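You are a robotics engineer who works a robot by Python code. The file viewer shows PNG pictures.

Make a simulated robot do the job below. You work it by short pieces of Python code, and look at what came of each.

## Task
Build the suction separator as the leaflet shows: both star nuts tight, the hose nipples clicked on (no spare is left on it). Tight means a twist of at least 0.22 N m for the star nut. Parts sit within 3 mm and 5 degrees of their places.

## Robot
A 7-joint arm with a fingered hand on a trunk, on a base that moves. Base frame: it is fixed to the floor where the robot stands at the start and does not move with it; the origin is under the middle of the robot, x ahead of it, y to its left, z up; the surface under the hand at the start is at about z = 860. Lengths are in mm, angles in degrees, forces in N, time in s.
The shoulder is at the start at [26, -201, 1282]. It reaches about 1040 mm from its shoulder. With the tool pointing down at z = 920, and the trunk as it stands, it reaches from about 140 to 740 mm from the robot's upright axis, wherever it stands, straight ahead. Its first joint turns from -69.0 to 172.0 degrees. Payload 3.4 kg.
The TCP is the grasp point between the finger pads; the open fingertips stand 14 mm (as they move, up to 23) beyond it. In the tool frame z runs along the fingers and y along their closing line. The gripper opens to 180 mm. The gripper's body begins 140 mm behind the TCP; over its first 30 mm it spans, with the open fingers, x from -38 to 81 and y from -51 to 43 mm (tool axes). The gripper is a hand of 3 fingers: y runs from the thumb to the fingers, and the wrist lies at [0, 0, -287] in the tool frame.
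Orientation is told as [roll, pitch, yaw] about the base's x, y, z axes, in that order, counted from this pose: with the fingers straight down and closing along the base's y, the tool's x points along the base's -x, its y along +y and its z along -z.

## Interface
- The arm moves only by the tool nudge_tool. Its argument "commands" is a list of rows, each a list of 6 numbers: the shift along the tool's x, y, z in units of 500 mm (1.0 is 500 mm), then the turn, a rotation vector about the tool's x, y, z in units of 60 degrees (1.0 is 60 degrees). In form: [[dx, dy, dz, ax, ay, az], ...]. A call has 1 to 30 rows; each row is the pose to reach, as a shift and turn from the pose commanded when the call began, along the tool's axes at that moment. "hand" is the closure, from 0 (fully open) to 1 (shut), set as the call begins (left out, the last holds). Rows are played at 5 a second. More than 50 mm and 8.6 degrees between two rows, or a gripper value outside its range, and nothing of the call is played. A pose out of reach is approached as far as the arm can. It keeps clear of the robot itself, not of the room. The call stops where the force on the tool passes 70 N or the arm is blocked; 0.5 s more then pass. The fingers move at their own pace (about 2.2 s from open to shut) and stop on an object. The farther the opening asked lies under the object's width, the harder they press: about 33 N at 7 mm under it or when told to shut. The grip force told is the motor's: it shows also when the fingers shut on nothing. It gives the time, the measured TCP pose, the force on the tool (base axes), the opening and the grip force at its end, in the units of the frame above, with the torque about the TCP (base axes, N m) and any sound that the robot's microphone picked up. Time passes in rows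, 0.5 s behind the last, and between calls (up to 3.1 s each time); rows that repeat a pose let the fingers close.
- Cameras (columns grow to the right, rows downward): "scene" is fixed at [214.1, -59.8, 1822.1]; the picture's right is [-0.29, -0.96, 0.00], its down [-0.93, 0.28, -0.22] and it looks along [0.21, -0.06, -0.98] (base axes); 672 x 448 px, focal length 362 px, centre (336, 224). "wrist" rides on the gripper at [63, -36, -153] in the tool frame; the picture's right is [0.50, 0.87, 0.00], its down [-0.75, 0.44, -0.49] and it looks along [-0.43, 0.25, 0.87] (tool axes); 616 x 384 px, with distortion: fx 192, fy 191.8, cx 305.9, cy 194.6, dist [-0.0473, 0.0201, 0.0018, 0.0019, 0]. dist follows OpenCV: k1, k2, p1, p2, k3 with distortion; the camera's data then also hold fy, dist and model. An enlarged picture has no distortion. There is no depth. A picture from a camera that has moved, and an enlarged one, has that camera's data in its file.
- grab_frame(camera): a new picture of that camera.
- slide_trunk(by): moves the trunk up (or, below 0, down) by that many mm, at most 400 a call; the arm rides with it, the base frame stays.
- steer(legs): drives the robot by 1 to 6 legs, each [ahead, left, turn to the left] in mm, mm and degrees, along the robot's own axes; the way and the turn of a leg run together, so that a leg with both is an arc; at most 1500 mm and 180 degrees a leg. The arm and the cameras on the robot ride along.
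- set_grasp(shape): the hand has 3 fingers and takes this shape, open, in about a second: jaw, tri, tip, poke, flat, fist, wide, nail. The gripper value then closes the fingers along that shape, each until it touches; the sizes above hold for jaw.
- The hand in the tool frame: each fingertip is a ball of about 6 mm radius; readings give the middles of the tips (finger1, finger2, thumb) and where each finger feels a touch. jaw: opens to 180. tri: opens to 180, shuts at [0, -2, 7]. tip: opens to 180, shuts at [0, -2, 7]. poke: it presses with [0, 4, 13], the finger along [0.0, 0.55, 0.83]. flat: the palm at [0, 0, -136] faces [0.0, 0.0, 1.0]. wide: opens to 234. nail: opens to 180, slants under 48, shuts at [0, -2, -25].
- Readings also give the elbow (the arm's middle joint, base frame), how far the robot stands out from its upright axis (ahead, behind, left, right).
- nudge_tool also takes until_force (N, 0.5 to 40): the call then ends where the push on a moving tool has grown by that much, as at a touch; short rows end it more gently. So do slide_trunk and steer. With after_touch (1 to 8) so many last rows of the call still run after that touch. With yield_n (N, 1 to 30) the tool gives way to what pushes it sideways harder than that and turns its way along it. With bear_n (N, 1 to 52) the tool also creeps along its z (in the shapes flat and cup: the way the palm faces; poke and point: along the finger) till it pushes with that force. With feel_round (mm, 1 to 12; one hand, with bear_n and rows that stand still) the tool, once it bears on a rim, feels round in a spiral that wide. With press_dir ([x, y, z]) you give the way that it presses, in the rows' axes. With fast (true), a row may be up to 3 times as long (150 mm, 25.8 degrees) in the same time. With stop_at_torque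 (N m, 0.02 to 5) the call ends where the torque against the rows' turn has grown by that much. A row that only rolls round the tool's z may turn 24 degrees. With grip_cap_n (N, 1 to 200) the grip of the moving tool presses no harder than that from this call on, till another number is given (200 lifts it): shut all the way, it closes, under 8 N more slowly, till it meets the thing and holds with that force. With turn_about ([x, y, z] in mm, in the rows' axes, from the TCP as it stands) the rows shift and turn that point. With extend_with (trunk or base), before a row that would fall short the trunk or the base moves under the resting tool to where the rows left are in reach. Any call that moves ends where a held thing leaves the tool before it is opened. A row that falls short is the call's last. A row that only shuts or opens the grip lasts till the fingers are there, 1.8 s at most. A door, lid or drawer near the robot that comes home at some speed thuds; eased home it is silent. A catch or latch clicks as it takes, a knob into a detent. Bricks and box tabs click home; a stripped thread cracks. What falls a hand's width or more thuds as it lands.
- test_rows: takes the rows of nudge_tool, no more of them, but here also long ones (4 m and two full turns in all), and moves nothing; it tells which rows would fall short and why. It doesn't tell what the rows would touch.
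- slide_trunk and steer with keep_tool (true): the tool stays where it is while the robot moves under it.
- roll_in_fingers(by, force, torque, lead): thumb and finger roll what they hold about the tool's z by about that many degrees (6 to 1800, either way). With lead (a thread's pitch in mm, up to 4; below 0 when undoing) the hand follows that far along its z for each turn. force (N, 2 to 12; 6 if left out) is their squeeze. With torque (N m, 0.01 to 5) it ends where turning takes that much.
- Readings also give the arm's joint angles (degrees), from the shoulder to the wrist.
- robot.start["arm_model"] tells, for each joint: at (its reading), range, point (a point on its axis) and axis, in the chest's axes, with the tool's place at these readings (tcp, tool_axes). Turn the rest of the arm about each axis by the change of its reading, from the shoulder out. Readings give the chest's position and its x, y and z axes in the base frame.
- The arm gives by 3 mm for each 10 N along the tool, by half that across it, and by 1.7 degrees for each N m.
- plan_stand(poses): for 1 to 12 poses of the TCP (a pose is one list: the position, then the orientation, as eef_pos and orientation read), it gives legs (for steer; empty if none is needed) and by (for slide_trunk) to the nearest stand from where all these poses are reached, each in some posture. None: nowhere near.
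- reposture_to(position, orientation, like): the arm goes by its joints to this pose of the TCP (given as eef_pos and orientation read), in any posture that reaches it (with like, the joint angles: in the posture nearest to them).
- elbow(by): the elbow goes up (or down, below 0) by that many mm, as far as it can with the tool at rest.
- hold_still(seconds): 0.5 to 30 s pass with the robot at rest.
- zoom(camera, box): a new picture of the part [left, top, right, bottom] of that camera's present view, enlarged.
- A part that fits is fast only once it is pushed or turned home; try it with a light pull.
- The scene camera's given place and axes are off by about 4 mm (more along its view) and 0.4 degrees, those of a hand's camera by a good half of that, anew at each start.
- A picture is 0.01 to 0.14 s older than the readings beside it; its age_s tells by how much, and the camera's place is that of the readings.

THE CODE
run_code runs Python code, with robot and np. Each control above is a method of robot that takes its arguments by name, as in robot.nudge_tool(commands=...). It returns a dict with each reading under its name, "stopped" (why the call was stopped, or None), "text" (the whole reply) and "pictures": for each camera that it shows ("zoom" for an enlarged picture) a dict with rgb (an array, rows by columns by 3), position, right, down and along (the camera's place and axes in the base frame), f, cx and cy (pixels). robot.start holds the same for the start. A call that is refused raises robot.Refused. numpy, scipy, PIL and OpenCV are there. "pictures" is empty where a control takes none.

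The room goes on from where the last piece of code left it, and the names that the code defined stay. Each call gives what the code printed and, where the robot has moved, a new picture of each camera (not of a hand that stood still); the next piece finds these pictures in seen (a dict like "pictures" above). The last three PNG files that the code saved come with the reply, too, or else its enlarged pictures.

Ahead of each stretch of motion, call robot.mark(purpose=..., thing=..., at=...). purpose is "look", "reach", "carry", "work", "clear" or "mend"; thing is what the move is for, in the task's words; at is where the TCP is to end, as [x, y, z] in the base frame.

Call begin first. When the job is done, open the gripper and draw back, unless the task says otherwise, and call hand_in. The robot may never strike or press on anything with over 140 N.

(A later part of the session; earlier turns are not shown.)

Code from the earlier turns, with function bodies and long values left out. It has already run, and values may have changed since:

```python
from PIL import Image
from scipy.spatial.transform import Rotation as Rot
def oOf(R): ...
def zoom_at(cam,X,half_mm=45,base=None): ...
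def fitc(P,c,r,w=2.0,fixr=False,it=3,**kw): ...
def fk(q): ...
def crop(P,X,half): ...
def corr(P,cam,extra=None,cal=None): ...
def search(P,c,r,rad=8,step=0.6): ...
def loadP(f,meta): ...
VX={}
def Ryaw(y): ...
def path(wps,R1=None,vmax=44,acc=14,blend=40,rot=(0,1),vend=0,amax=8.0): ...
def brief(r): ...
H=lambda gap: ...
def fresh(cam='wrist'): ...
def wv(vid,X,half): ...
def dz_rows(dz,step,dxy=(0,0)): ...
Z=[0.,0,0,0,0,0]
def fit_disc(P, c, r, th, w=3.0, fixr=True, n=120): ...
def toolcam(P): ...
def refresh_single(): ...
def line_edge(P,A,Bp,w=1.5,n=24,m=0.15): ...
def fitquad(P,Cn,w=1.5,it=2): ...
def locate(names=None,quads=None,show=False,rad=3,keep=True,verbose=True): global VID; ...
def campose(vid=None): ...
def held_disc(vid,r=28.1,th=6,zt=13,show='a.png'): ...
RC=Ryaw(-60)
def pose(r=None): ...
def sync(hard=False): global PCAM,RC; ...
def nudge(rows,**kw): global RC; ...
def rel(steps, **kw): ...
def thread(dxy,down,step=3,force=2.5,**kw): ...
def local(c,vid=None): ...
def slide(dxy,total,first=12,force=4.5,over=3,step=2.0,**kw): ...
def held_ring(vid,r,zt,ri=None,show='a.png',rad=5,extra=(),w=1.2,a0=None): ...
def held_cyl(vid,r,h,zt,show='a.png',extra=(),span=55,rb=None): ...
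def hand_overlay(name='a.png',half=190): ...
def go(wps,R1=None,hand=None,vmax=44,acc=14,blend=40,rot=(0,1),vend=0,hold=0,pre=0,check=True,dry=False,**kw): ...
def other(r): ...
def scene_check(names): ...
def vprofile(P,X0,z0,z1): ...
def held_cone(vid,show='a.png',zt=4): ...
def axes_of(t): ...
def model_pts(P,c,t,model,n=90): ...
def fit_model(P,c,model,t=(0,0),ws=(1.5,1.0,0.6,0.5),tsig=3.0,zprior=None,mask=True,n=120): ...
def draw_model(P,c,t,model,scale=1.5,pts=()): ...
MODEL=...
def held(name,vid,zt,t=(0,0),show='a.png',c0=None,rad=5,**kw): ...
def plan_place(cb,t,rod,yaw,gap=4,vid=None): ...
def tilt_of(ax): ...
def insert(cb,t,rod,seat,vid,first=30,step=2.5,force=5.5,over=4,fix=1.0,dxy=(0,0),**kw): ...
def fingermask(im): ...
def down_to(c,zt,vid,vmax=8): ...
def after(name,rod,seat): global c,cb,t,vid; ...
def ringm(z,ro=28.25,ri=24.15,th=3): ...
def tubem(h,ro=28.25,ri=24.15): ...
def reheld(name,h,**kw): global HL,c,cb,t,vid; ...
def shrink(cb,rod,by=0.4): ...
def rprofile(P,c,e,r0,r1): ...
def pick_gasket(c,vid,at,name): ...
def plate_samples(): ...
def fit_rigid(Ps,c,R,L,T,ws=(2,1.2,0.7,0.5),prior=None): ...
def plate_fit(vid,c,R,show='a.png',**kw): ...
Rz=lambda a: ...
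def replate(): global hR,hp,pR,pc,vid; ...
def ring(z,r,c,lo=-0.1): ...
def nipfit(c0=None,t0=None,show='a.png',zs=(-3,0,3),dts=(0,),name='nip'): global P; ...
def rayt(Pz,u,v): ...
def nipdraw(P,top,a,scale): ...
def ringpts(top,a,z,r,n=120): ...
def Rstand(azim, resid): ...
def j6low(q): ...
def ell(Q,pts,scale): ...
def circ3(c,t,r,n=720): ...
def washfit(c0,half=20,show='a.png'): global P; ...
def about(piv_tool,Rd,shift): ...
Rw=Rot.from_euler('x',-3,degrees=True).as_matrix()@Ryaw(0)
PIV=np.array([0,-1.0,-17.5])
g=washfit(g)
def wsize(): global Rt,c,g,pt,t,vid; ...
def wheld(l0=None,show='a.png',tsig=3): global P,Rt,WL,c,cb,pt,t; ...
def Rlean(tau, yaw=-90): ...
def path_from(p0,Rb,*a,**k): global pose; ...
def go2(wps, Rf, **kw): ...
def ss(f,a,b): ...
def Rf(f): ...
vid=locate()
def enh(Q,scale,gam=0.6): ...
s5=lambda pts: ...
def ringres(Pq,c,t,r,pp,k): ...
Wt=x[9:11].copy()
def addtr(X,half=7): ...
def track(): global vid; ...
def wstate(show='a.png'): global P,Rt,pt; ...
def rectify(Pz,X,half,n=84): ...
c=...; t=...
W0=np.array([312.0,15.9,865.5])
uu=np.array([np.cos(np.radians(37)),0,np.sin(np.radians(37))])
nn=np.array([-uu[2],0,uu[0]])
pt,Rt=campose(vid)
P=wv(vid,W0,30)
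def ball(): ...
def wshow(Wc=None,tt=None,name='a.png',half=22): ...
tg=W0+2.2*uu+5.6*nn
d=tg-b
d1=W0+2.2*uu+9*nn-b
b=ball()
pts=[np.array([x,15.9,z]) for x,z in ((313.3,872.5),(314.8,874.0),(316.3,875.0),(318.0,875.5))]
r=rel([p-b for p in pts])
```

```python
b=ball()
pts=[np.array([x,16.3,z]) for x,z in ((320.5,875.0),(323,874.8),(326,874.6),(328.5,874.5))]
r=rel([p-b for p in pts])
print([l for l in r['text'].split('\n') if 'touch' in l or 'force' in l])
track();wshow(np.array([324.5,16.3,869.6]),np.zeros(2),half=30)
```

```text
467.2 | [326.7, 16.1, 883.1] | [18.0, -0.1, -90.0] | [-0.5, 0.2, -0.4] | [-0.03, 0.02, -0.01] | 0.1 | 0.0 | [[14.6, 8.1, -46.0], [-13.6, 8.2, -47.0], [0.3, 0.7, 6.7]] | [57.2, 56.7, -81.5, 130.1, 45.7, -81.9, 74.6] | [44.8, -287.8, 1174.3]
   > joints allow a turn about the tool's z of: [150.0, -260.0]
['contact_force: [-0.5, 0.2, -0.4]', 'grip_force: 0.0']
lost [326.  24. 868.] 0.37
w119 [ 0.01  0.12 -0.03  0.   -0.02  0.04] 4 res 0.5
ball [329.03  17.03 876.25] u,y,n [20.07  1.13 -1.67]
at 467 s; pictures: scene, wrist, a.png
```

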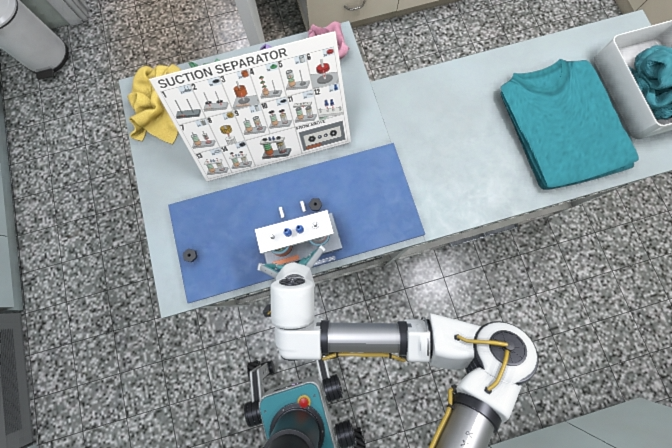

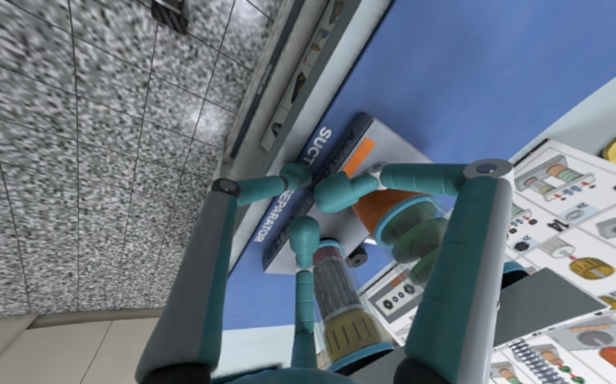

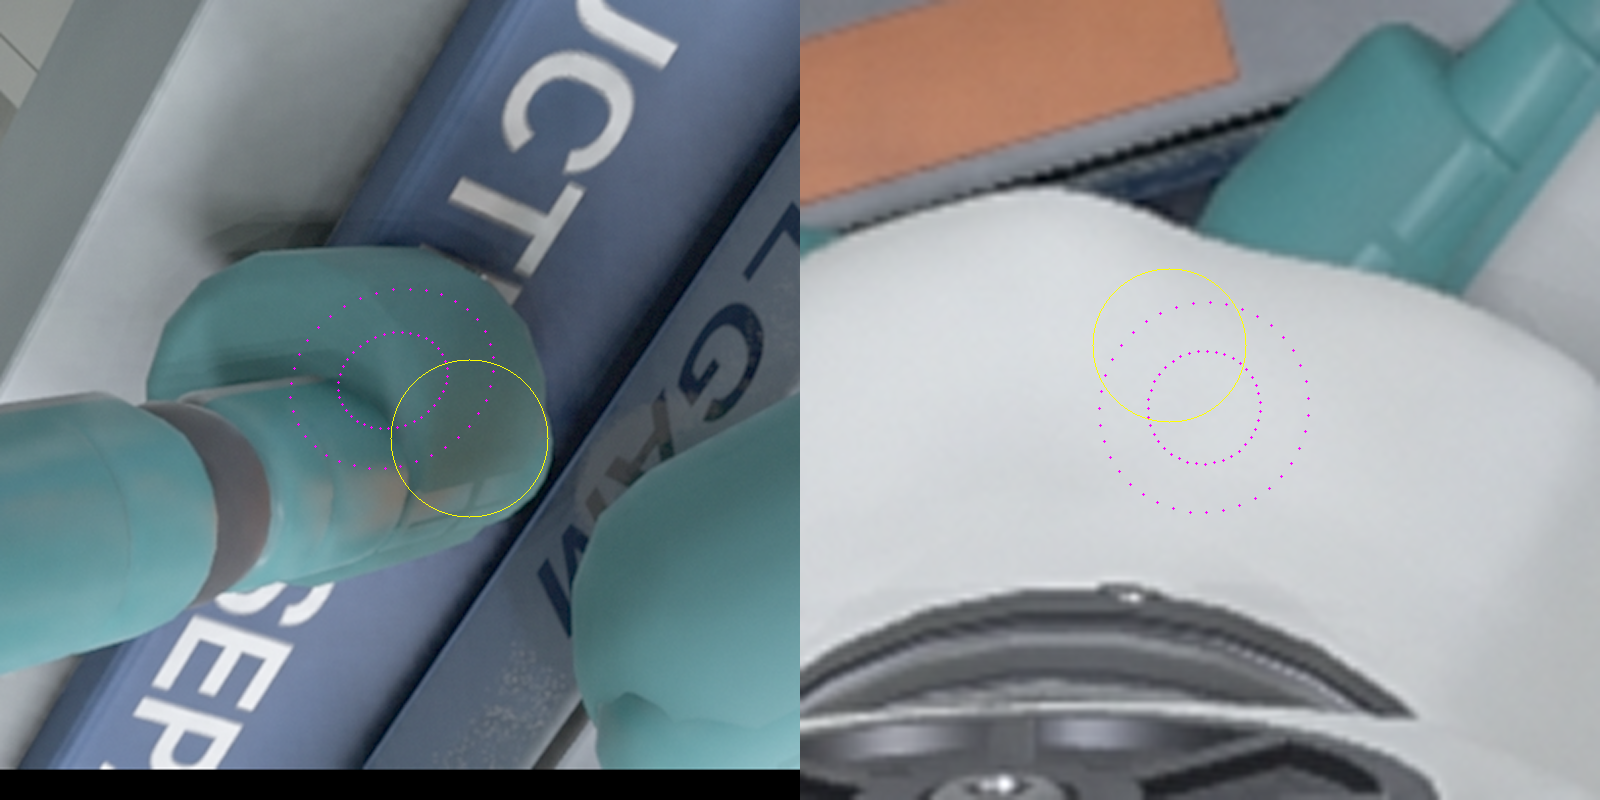

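```python
wshow(W0,Wt,name='b.png',half=30)
robot.mark(purpose='mend',thing='washer',at=[327,42,882])
r=rel([[0,0,-0.7],[0,2,-1.0],[0,6,-1.0],[0,11,-1.0],[0,16,-1.0],[0,21,-1.0],[0,24,-1.0]])
print([l for l in r['text'].split('\n') if 'touch' in l or 'force' in l])
track();b=ball();wshow(np.array([b[0]-2,b[1]-3,869.6]),np.zeros(2),half=30)
```

```text
ball [329.03  17.03 876.25] u,y,n [20.07  1.13 -1.67]
469.1 | [325.8, 38.1, 881.9] | [18.0, -0.2, -90.0] | [0.4, -0.1, 1.8] | [-0.02, 0.01, -0.01] | 0.1 | 0.1 | [[14.6, 8.1, -46.0], [-13.6, 8.2, -47.0], [0.6, 0.0, 7.2]] | [57.2, 53.5, -81.8, 130.0, 44.8, -84.1, 76.7] | [56.6, -280.7, 1164.5]
   > touch: [-, -, [1.3, -1.3, 15.3]]
   > joints allow a turn about the tool's z of: [180.0, -270.0]
['contact_force: [0.4, -0.1, 1.8]', 'grip_force: 0.1', 'touch: [-, -, [1.3, -1.3, 15.3]]']
lost [326.  42. 868.] 0.27
lost [326.  24. 868.] 0.36
w120 [ 1.04  0.76  0.31 -0.02 -0.01  0.15] 3 res 0.3
ball [327.56  39.93 874.85] u,y,n [18.06 24.03 -1.89]
at 469 s; pictures: scene, wrist, b.png, a.png
```

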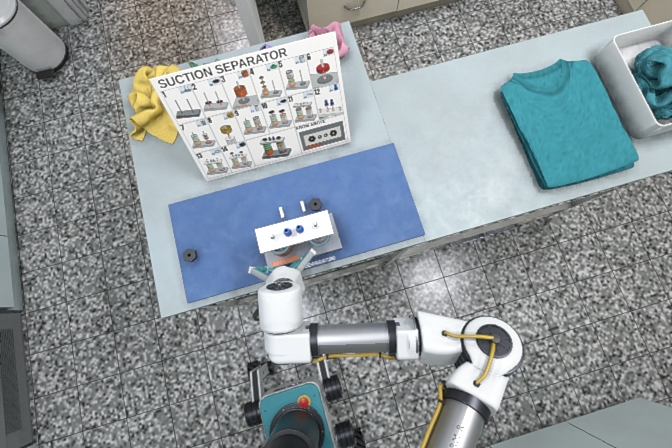

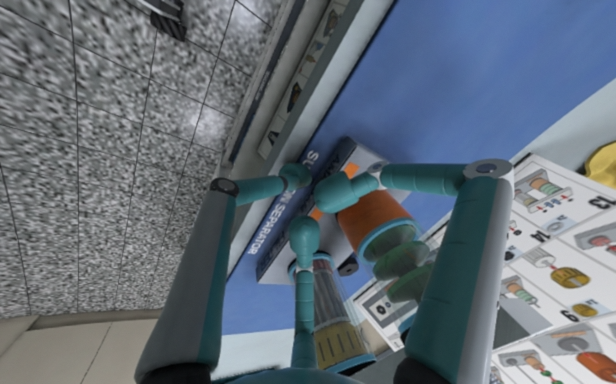

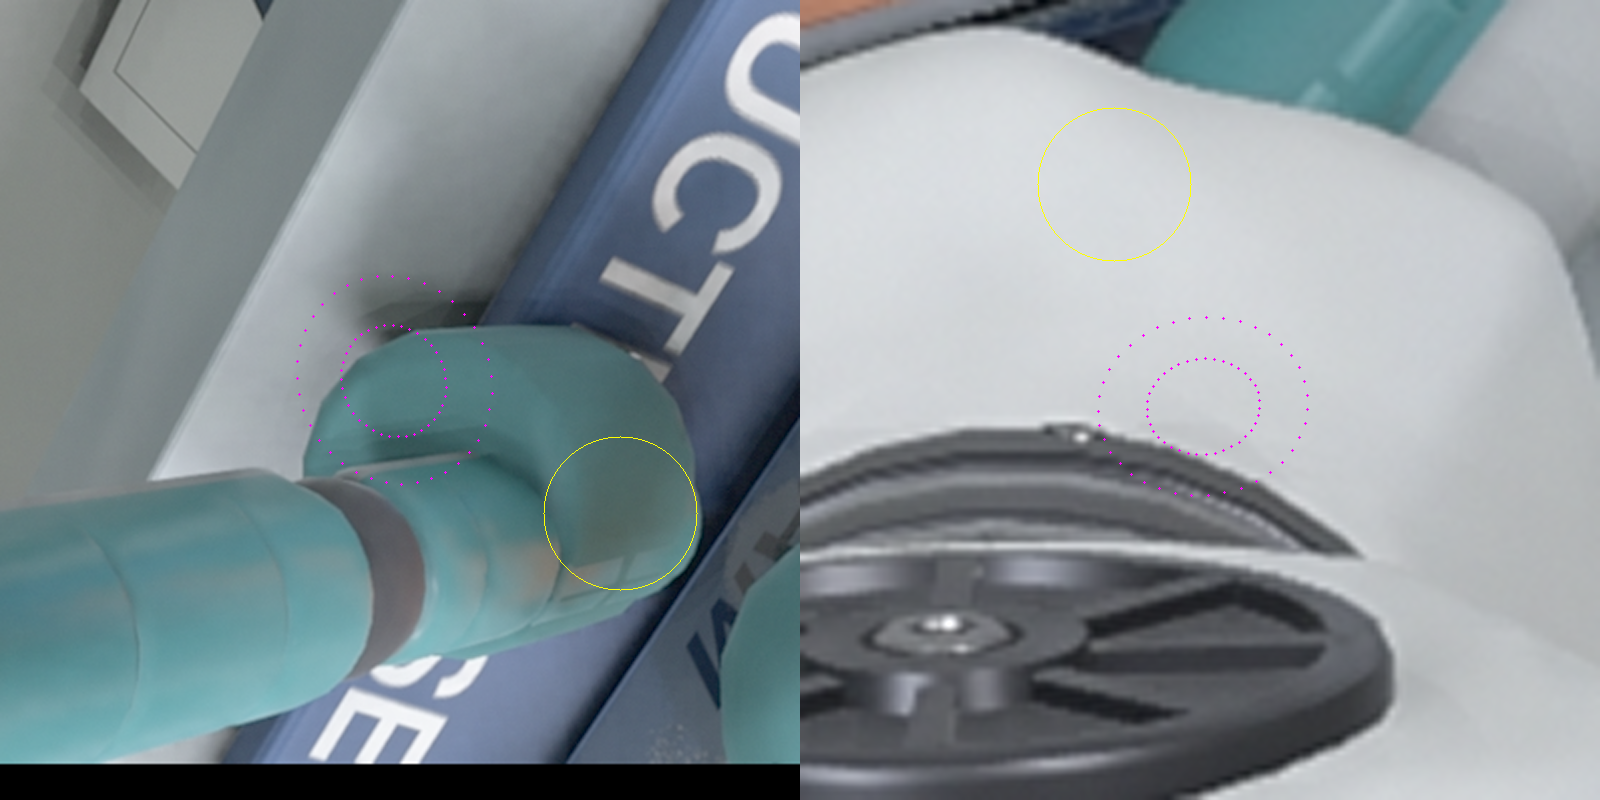

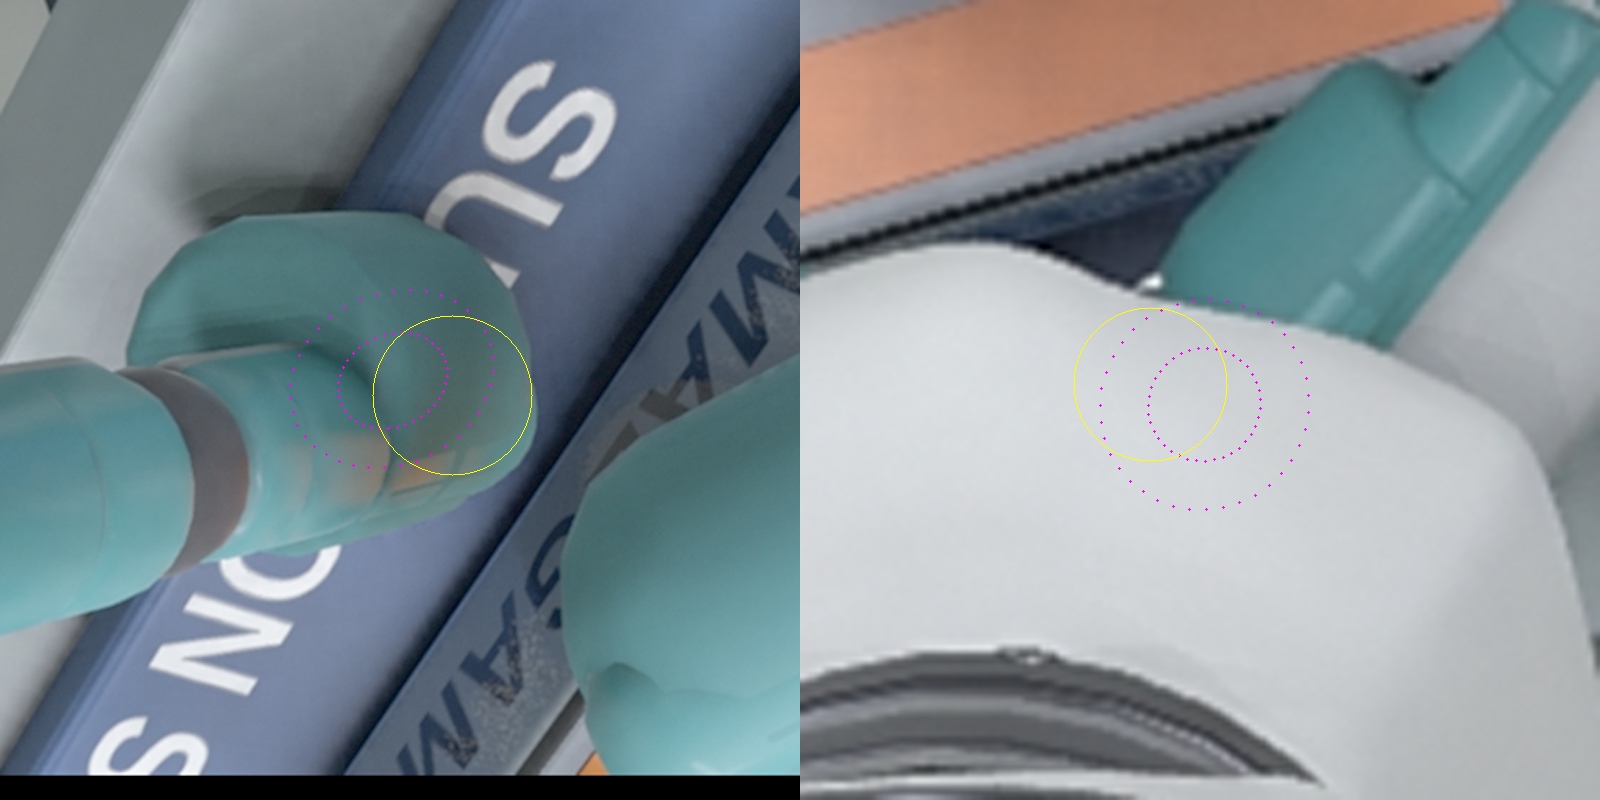

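```python
p0,_=pose()
robot.mark(purpose='mend',thing='washer',at=(p0+[15,135,0]).round(0).tolist())
r=go([p0+[1.5,20,-0.4],p0+[1.5,110,-0.4],p0+[15,135,-0.4]],None,vmax=11,acc=3,blend=15)
print([l for l in r['text'].split('\n') if 'touch' in l or 'force' in l])
Pz=corr(robot.zoom(camera='wrist',box=[200,120,400,300])['pictures']['zoom'],'wrist',VX[vid]);Image.fromarray(enh(Pz,1.6,0.7)).save('a.png')
Ps=corr(zoom_at('scene',np.array([330,100,868.]),90,base=fresh('scene')),'scene');Image.fromarray(enh(Ps,1.5,0.8)).save('b.png')
```

```text
473.0 | [341.5, 175.1, 882.9] | [18.0, -0.1, -90.0] | [-0.9, -0.8, 1.8] | [-0.02, 0.03, -0.04] | 0.1 | 0.0 | [[14.6, 8.1, -46.0], [-13.6, 8.2, -47.0], [0.7, -0.2, 8.1]] | [59.9, 33.0, -84.3, 121.5, 43.8, -92.5, 85.4] | [137.1, -169.7, 1129.6]
   > touch: [-, -, [0.6, -1.3, 14.2]]
   > joints allow a turn about the tool's z of: [160.0, -290.0]
['contact_force: [-0.9, -0.8, 1.8]', 'grip_force: 0.0', 'touch: [-, -, [0.6, -1.3, 14.2]]']
at 473 s; pictures: scene, wrist, a.png, b.png
```

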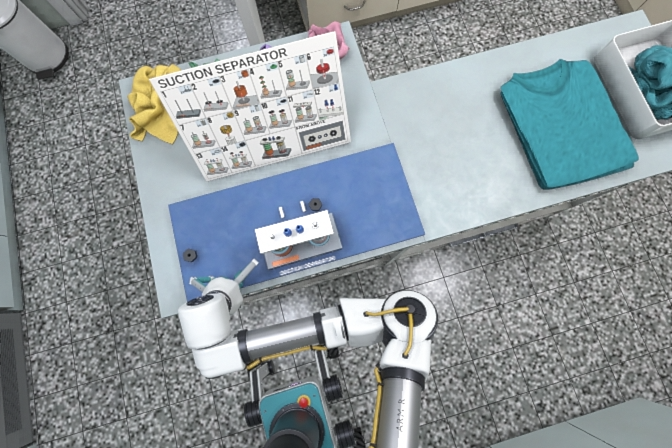

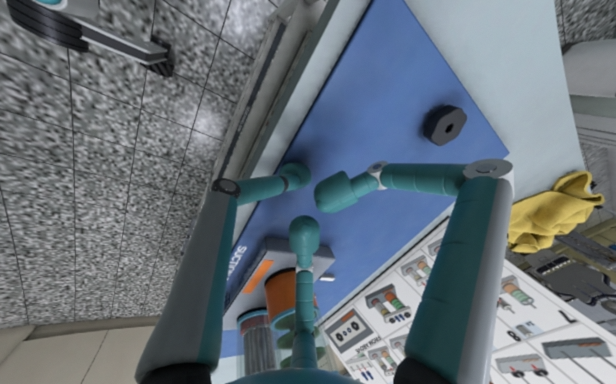

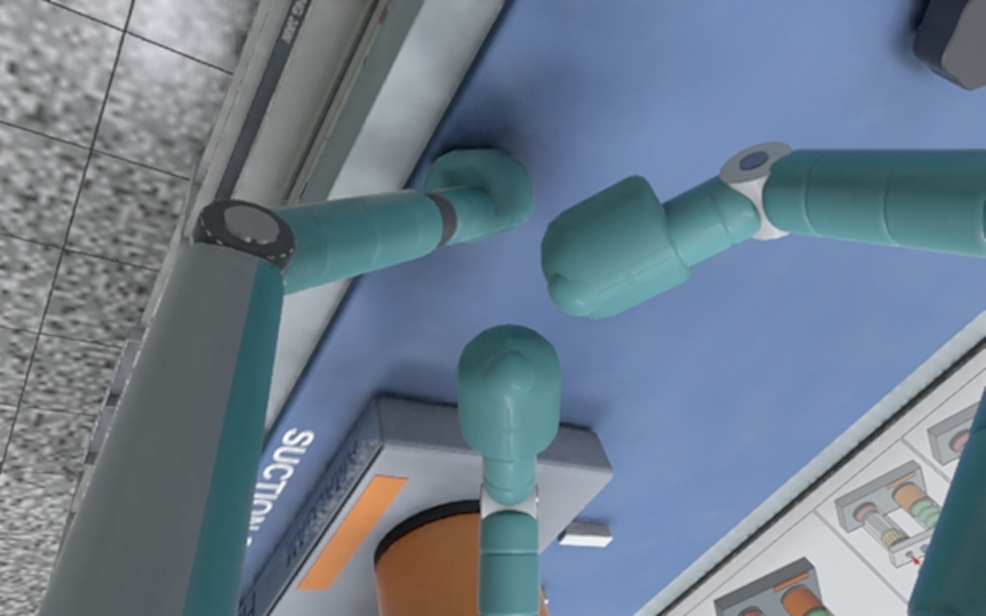

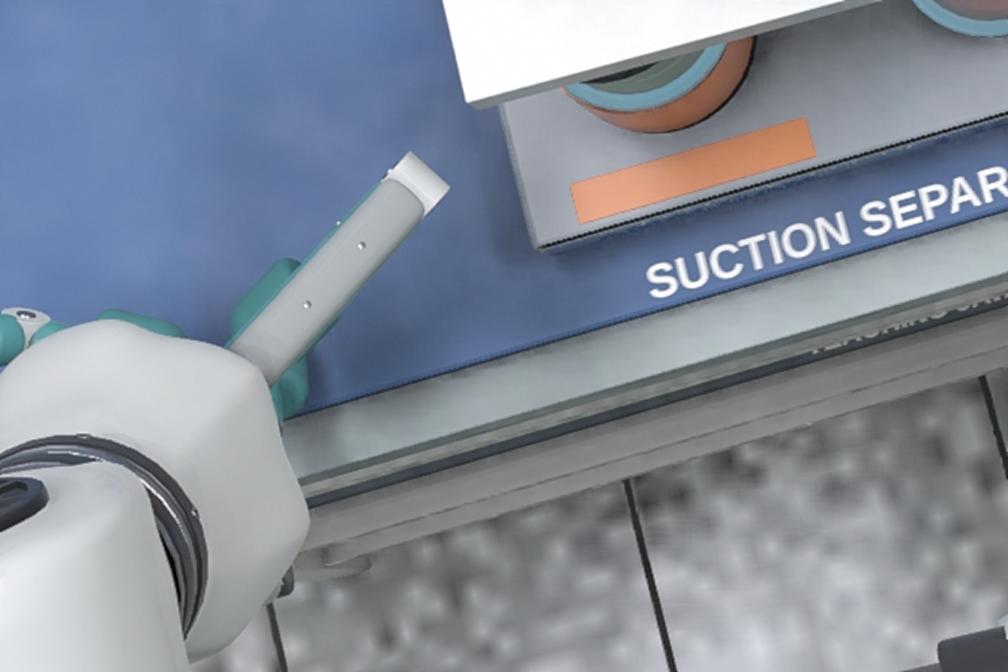

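```python
Rw60=Rot.from_euler('z',30,degrees=True).as_matrix()@Rlean(0);print(oOf(Rw60),oOf(Rw))
p0,Rb=pose()
robot.mark(purpose='mend',thing='washer',at=[340,174,905])
Rb0=RC.copy();rv=Rot.from_matrix(Rb0.T@Rw60).as_rotvec()
Rf=lambda f:Rb0@Rot.from_rotvec(rv*ss(f,0.25,1)).as_matrix()
wps=[p0+[-3,0,2.5],p0+[-4,0,10],np.array([340,174,905.])]
go2(wps,Rf,vmax=3.5,acc=2,blend=3,dry=True)
r=go2(wps,Rf,vmax=3.5,acc=2,blend=3)
Pz=corr(robot.zoom(camera='wrist',box=[240,130,380,260])['pictures']['zoom'],'wrist',VX[vid]);Image.fromarray(enh(Pz,1.6,0.7)).save('a.png')
```

```text
[ -3.   0. -60.] [-3.  0.  0.]
9 6.7 every row is in reach
fingertips at the last pose, as now bent (base frame): [[342.0, 191.0, 949.0], [356.0, 167.0, 950.0], [340.0, 174.0, 895.0]]
475.9 | [340.0, 175.6, 902.4] | [-3.0, 0.2, -60.0] | [0.2, 0.0, -0.1] | [-0.02, 0.03, 0.03] | 0.1 | 0.0 | [[14.6, 8.1, -46.0], [-13.6, 8.2, -47.0], [0.7, -0.2, 8.1]] | [69.1, 28.1, -80.5, 107.0, 73.6, -96.5, 47.0] | [175.0, -137.3, 1177.9]
   > joints allow a turn about the tool's z of: [130.0, -220.0]
at 476 s; pictures: scene, wrist, a.png
```

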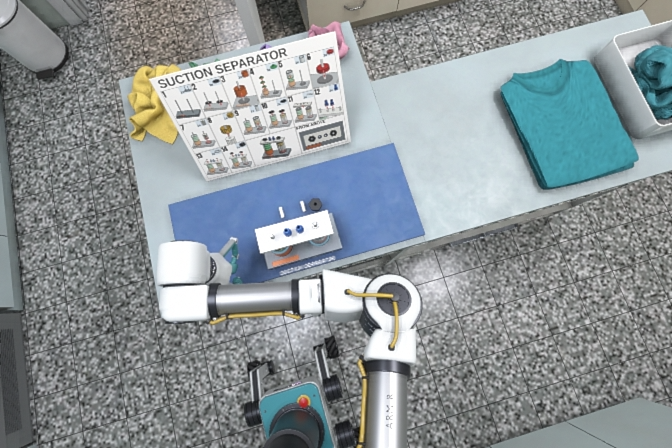

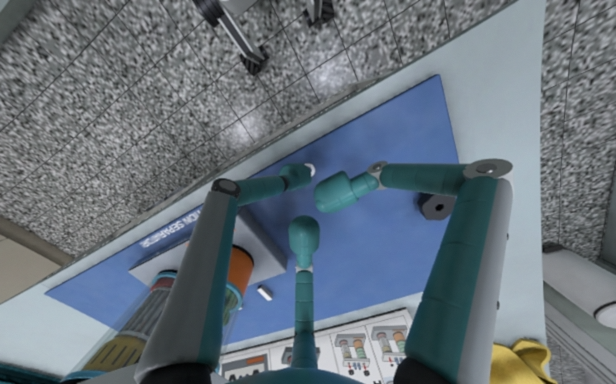

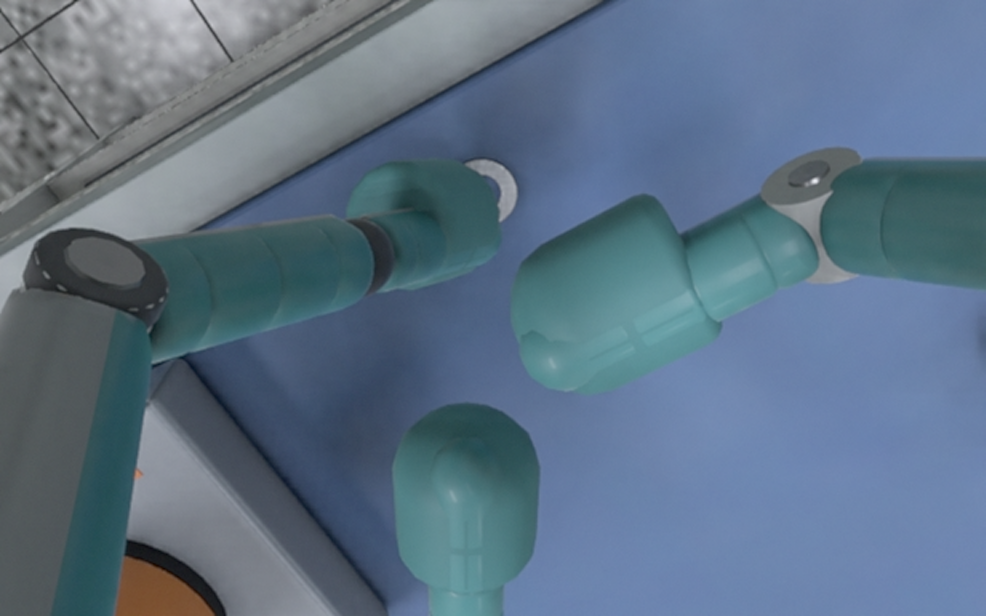

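```python
r=robot.set_grasp(shape='nail');other(r)
VX['nom']=np.array([0.4,0,-0.2,0,0,0.08]);vid='nom'
g=washfit(np.array([341,174,869.6]))
def wsize2():
    global g,c,t,pt,Rt
    g=washfit(g)
    c,t,info,sd=fit_model(P,g,MODEL['wash']['m'],ws=(0.6,0.4),tsig=0.1);pt,Rt=campose(vid);print('by size',c.round(2),info,np.round(sd,2),'pivot',(pt+Rt@PIV).round(2),'pivot over washer top',round((pt+Rt@PIV)[2]-c[2],2),'in tool',(Rt.T@(c-pt)).round(2))
wsize2();print(PIV)
```

```text
476.8 | [340.1, 173.2, 902.3] | [-2.9, 0.3, -60.2] | [0.3, 0.2, 0.2] | [0.0, 0.02, -0.01] | 174.9 | 0.0 | [[77.0, 43.2, 8.5], [-76.9, 44.6, 8.1], [0.0, -88.5, 10.0]] | [69.1, 28.2, -80.5, 107.0, 73.5, -96.5, 46.9] | [172.6, -139.3, 1174.7]
   base [-182.3, 215.8, 0.0] chest [-175.1, 210.5, 1300.6] [-408.0, 135.0]
Traceback (most recent call last):
  File "code217", line 3, in <module>
    g=washfit(np.array([341,174,869.6]))
  File "code162", line 9, in washfit
    P=wv(vid,c0,half);c1=search(P,c0,4.42,rad=4,step=0.25);c,r,q=fitc(P,c1,4.42,w=0.6);co,ro,qo=fitc(P,c,7.9,w=0.6)
                                                                 ~~~~^^^^^^^^^^^^^^^^^
  File "code6", line 41, in fitc
    pts=edgepts(P,c,r,w=w if i==0 else max(w*0.5,min(w,0.8)),**kw);X=back(P,pts,c[2])
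                                                                     ~~~~^^^^^^^^^^^^
TypeError: 'int' object is not callable
at 477 s; pictures: scene, wrist, 9366_zoom.png
```

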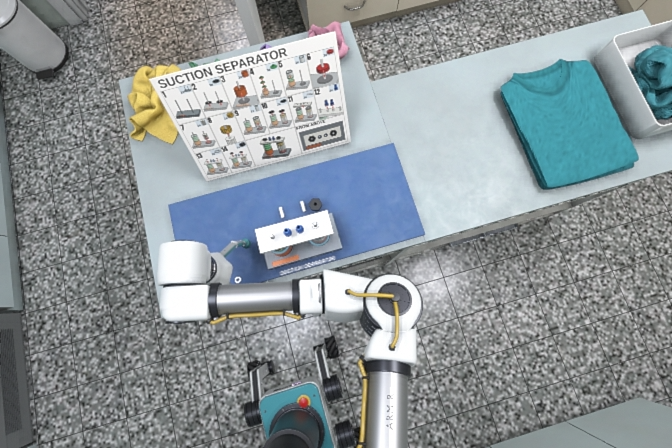

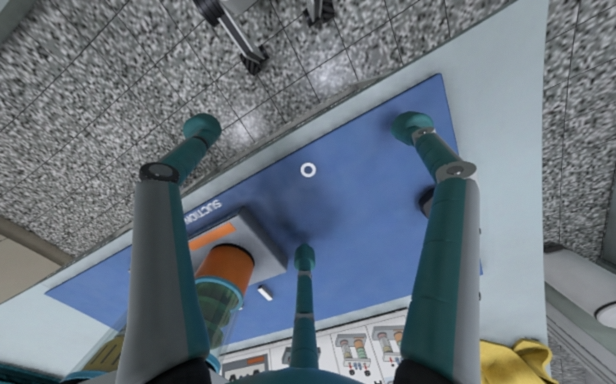

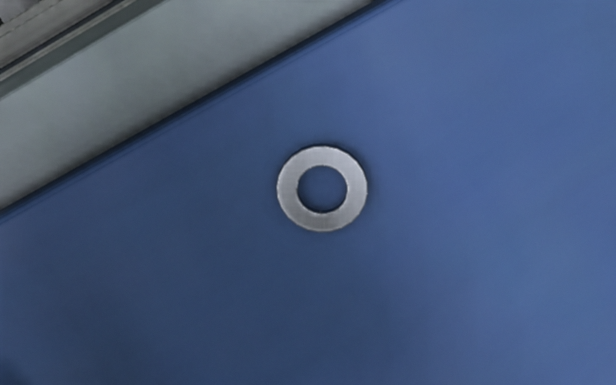

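```python
def back(P,pts,z):
    pts=np.asarray(pts,float)
    d=np.asarray(P['along'])[None]+((pts[:,0]-P['cx'])/P['f'])[:,None]*np.asarray(P['right'])[None]+((pts[:,1]-P['cy'])/P['f'])[:,None]*np.asarray(P['down'])[None]
    o=np.asarray(P['position']);return o+d*((z-o[2])/d[:,2])[:,None]
def wsize2():
    global g,c,t,pt,Rt
    g=washfit(g)
    c,t,info,sd=fit_model(P,g,MODEL['wash']['m'],ws=(0.6,0.4),tsig=0.1);pt,Rt=campose(vid);print('by size',c.round(2),info,np.round(sd,2),'pivot',(pt+Rt@PIV).round(2),'pivot over washer top',round((pt+Rt@PIV)[2]-c[2],2),'in tool',(Rt.T@(c-pt)).round(2))
g=np.array([341,174,869.6]);wsize2();print(PIV)
Ps=corr(zoom_at('scene',g,20,base=fresh('scene')),'scene');Qs=crop(Ps,g,20);c1=search(Qs,g,7.9,rad=5);print(fitc(Qs,c1,7.9,w=1.0))
```

```text
washer [341.35 176.43 869.6 ] 4.41 1.0 7.83 1.0 in tool [ 0.36  4.11 32.18] tool [339.46 174.77 901.94] [ -2.93   0.23 -60.12]
by size [341.59 176.25 868.84] {'0/4.45': (120, -0.02), '0/7.85': (120, 0.01)} [0.13 0.09 0.43 0.1  0.1 ] pivot [339.41 174.66 919.47] pivot over washer top 50.63 in tool [ 0.08  4.27 32.93]
[  0.   -1.  -17.5]
(array([341.88216887, 175.26657454, 869.6       ]), np.float64(7.841719685474195), 1.0)
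at 477 s; pictures: a.png
```

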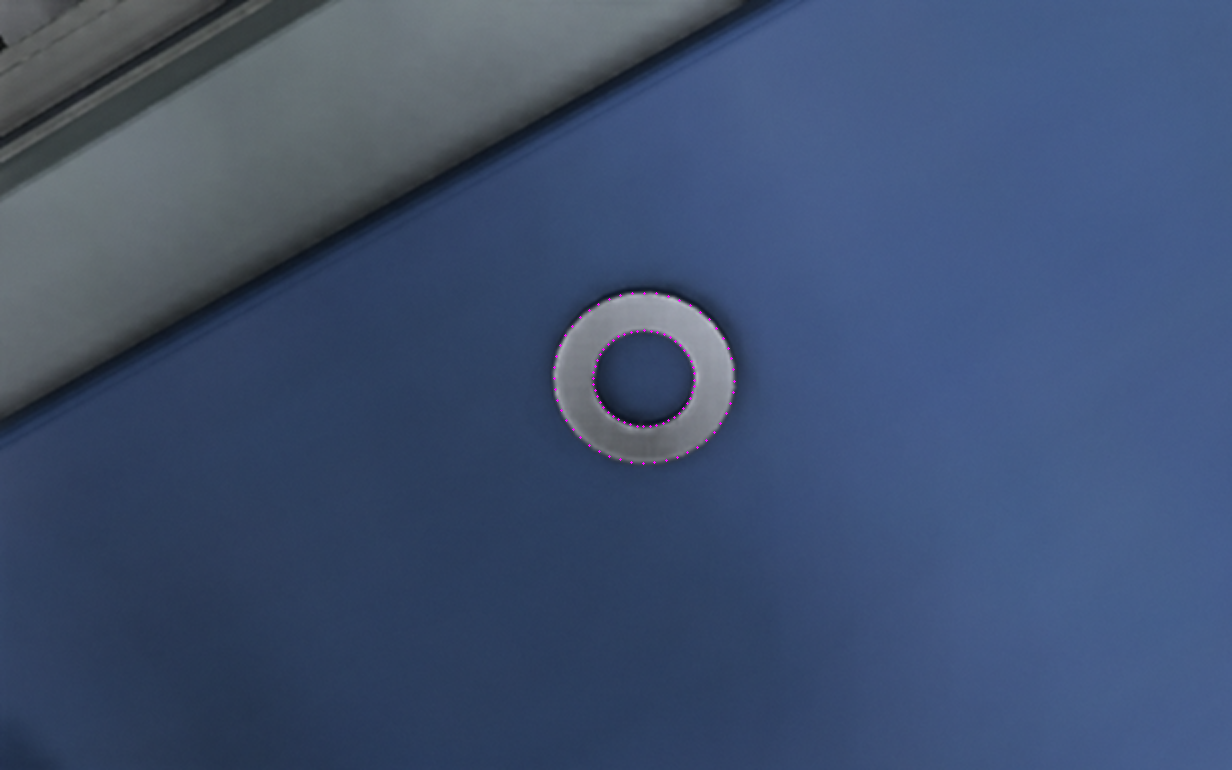

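```python
d=np.r_[(c-(pt+Rt@PIV))[:2],-(50.6-5)]
robot.mark(purpose='reach',thing='washer',at=(pose()[0]+d-[0,0,6]).round(0).tolist())
zs=list(-15*np.linspace(0,1,13)[1:]**1.5)+[-19,-25,-32,-38,-42.5,-45,d[2]]
steps=[[d[0]*min(1,(i+1)/12),d[1]*min(1,(i+1)/12),z] for i,z in enumerate(zs)]
r=rel(steps,hand=H(17),grip_cap_n=200)
wsize2()
```

```text
483.2 | [342.6, 175.3, 856.3] | [-2.9, 0.1, -60.1] | [-0.5, 0.2, -0.7] | [0.0, -0.01, -0.02] | 16.6 | 0.1 | [[12.5, 6.4, -24.4], [-12.0, 6.6, -25.5], [0.0, -14.1, -24.8]] | [66.7, 27.4, -83.6, 103.9, 70.2, -92.4, 45.5] | [168.9, -132.5, 1160.1]
   > joints allow a turn about the tool's z of: [140.0, -220.0]
washer [341.17 175.72 869.6 ] 4.4 1.0 7.84 0.87 in tool [  0.55  -0.52 -12.95] tool [341.29 175.22 856.64] [ -2.91   0.25 -60.25]
by size [341.37 175.57 869.11] {'0/4.45': (120, -0.03), '0/7.85': (88, 0.03)} [0.16 0.11 0.39 0.1  0.1 ] pivot [341.24 175.09 874.16] pivot over washer top 5.06 in tool [  0.33  -0.39 -12.47]
at 483 s; pictures: scene, wrist, a.png
```

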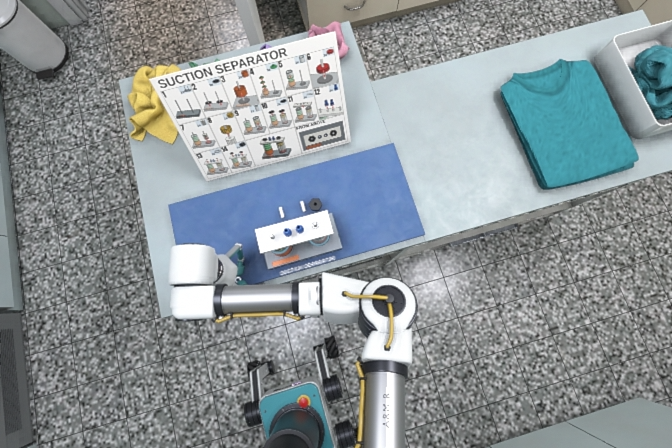

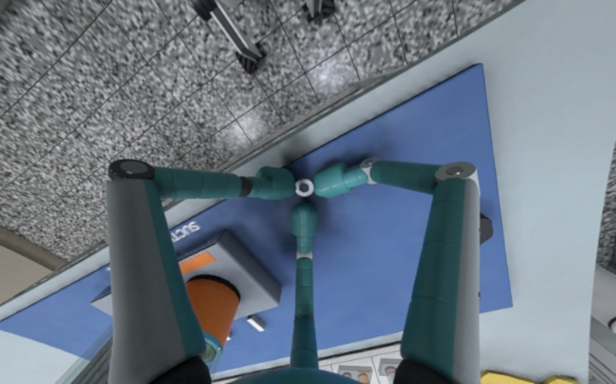

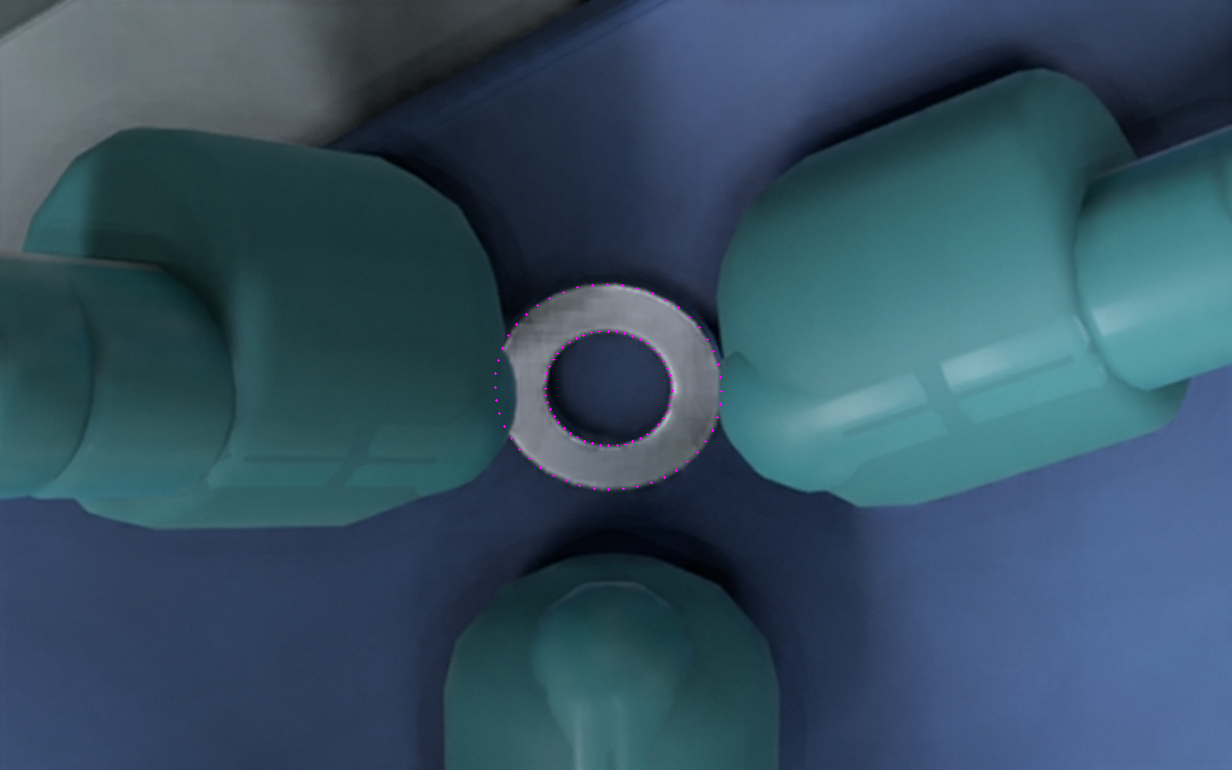

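```python
d=np.r_[(c-(pt+Rt@PIV))[:2],-(5.06+1.2)]
r=rel([d*[1,1,0.3],d*[1,1,0.65],d*[1,1,0.9],d])
wsize2()
```

```text
484.4 | [342.9, 174.8, 850.8] | [-2.9, 0.2, -60.1] | [-0.4, 0.3, 0.4] | [-0.02, 0.03, 0.0] | 16.6 | 0.1 | [[12.5, 6.4, -24.4], [-12.0, 6.6, -25.5], [0.0, -14.1, -24.8]] | [66.3, 27.3, -83.8, 103.4, 69.7, -91.9, 45.2] | [166.9, -130.0, 1154.1]
   > joints allow a turn about the tool's z of: [140.0, -220.0]
washer [342.24 176.36 869.6 ] 4.42 1.0 7.89 0.84 in tool [  0.47  -1.06 -18.16] tool [342.57 176.11 851.41] [ -2.83   0.31 -60.28]
by size [342.17 176.41 869.79] {'0/4.45': (120, -0.03), '0/7.85': (91, 0.03)} [0.16 0.11 0.38 0.1  0.1 ] pivot [342.5  175.97 868.94] pivot over washer top -0.85 in tool [  0.55  -1.11 -18.34]
at 484 s; pictures: scene, wrist, a.png
```

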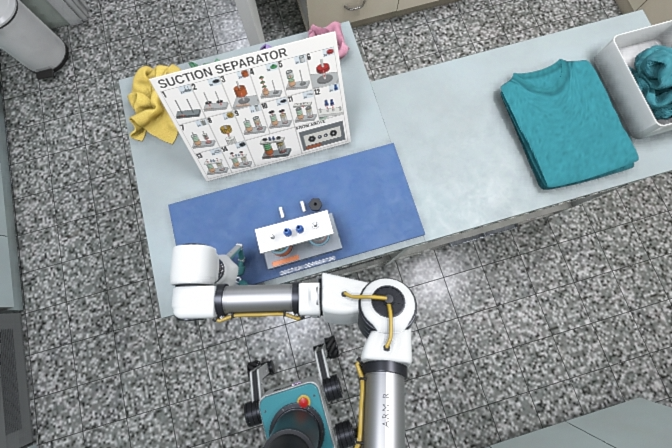

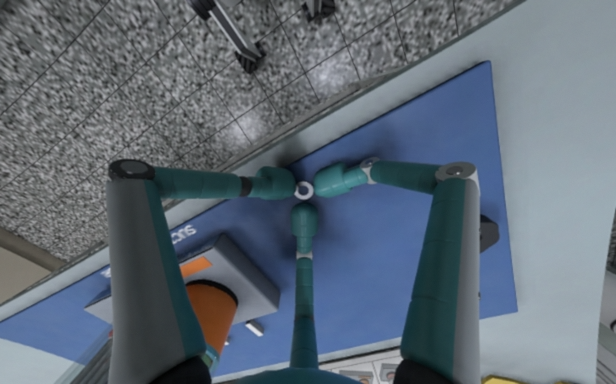

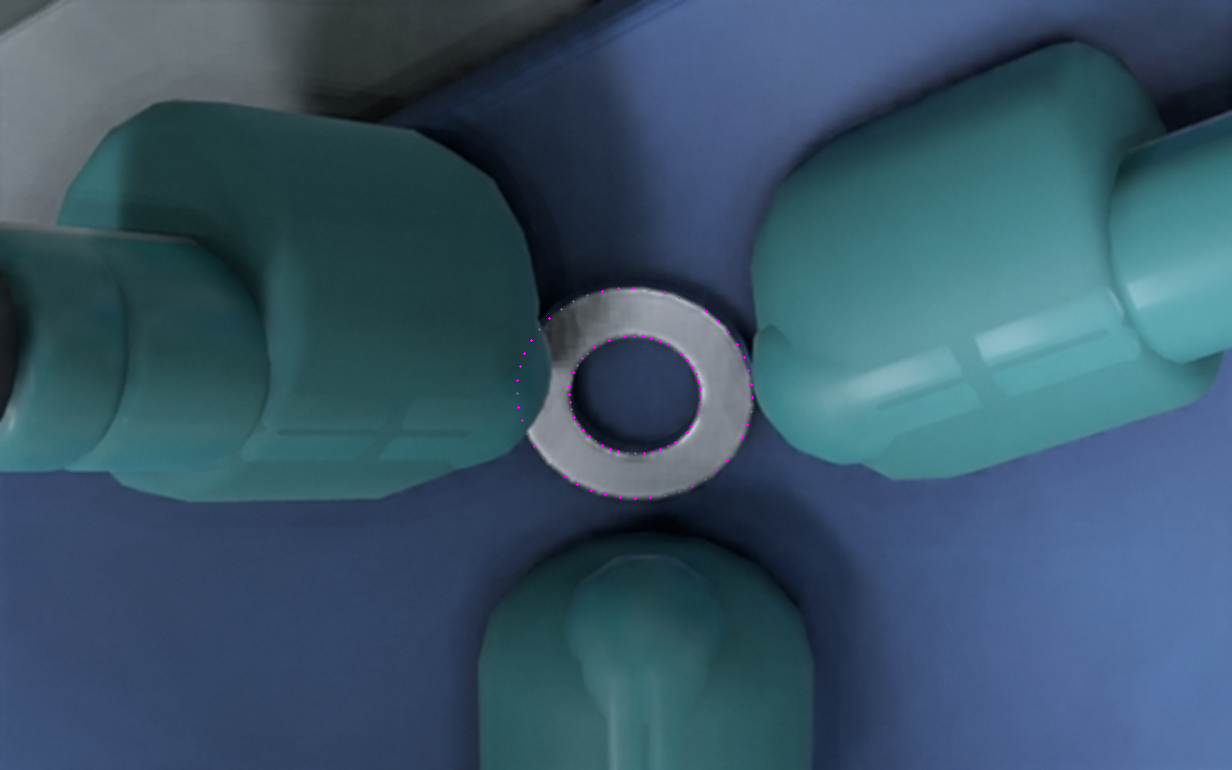

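```python
r=rel([[-0.2,0.3,-0.55]])
wsize2()
```

```text
484.9 | [341.9, 176.5, 850.3] | [-3.0, 0.2, -60.1] | [-0.1, -0.2, -0.2] | [0.0, -0.01, -0.01] | 16.6 | 0.1 | [[12.5, 6.4, -24.4], [-12.0, 6.6, -25.5], [0.0, -14.1, -24.8]] | [66.2, 27.2, -83.9, 103.4, 69.6, -91.8, 45.3] | [168.6, -129.7, 1153.2]
   > joints allow a turn about the tool's z of: [140.0, -220.0]
washer [342.34 174.94 869.6 ] 4.41 1.0 7.89 0.82 in tool [ -0.13  -1.06 -19.34] tool [342.32 175.19 850.23] [ -2.85   0.28 -60.21]
by size [342.3  174.98 869.74] {'0/4.45': (120, -0.04), '0/7.85': (97, 0.02)} [0.15 0.11 0.36 0.1  0.1 ] pivot [342.25 175.05 867.76] pivot over washer top -1.98 in tool [ -0.08  -1.09 -19.48]
at 485 s; pictures: scene, wrist, a.png
```

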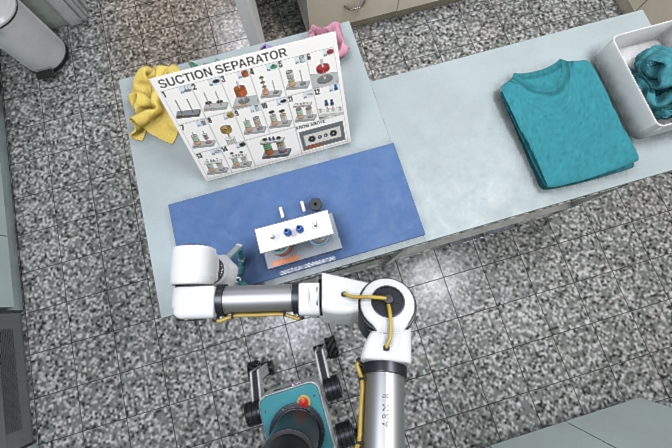

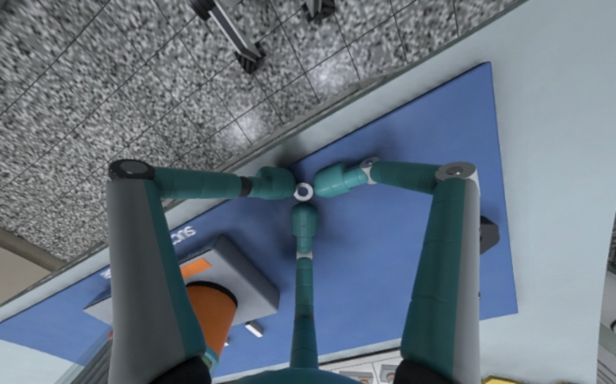

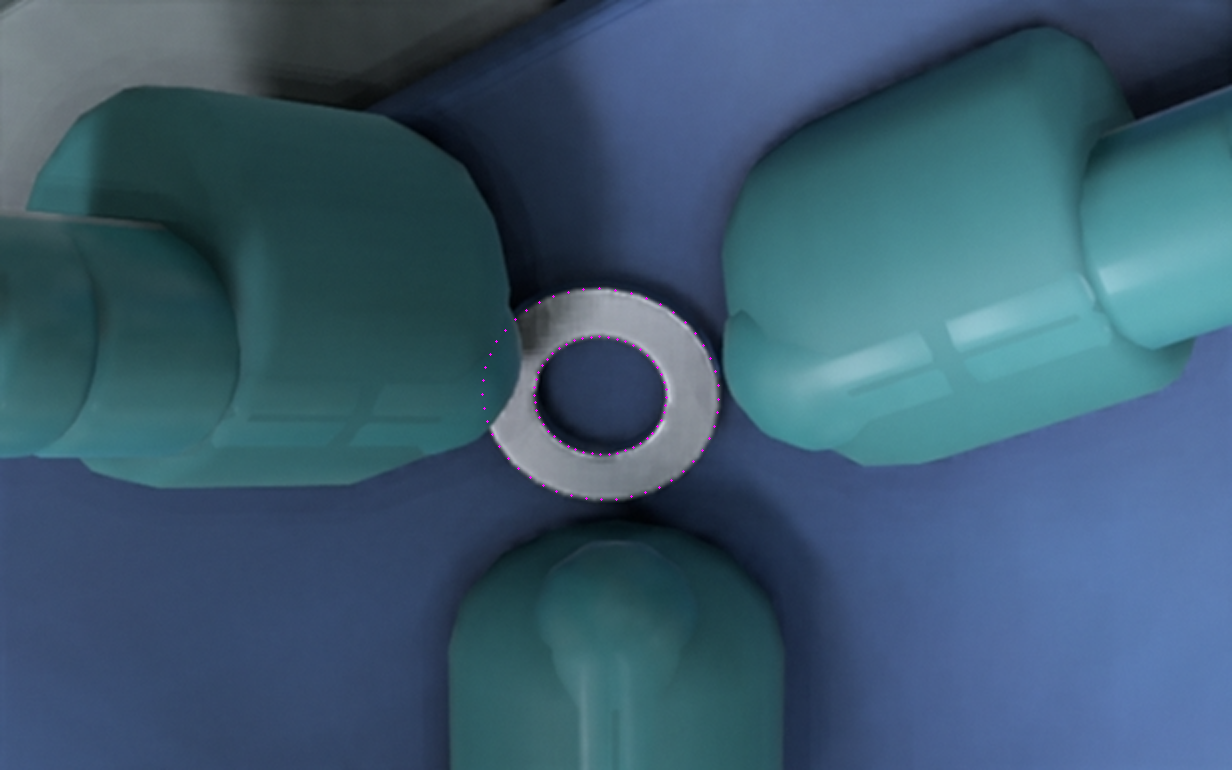

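```python
r=nudge([Z]*4,hand=H(4),grip_cap_n=2)
wsize2()
```

```text
486.2 | [341.8, 176.6, 850.2] | [-2.9, 0.2, -60.1] | [0.3, 0.9, 0.5] | [0.0, 0.01, 0.01] | 9.2 | 1.9 | [[10.3, 5.2, -25.4], [-10.5, 5.0, -25.0], [0.4, -10.0, -24.6]] | [66.2, 27.2, -83.9, 103.4, 69.6, -91.8, 45.3] | [168.6, -129.7, 1153.2]
   > mean force: [0.33, -0.01, 0.29]
   > touch: [[7.3, 1.0, -18.9], [-6.5, 3.4, -18.1], [2.4, -8.9, -19.3]]
   > joints allow a turn about the tool's z of: [140.0, -220.0]
washer [342.74 175.42 869.6 ] 4.39 0.71 7.88 0.54 in tool [ -0.07  -0.5  -19.46] tool [342.26 175.32 850.14] [ -2.84   0.28 -60.19]
by size [342.77 175.35 869.44] {'0/4.45': (80, -0.02), '0/7.85': (39, 0.05)} [0.28 0.18 0.64 0.1  0.1 ] pivot [342.19 175.18 867.67] pivot over washer top -1.77 in tool [ -0.14  -0.5  -19.29]
at 486 s; pictures: scene, wrist, a.png
```

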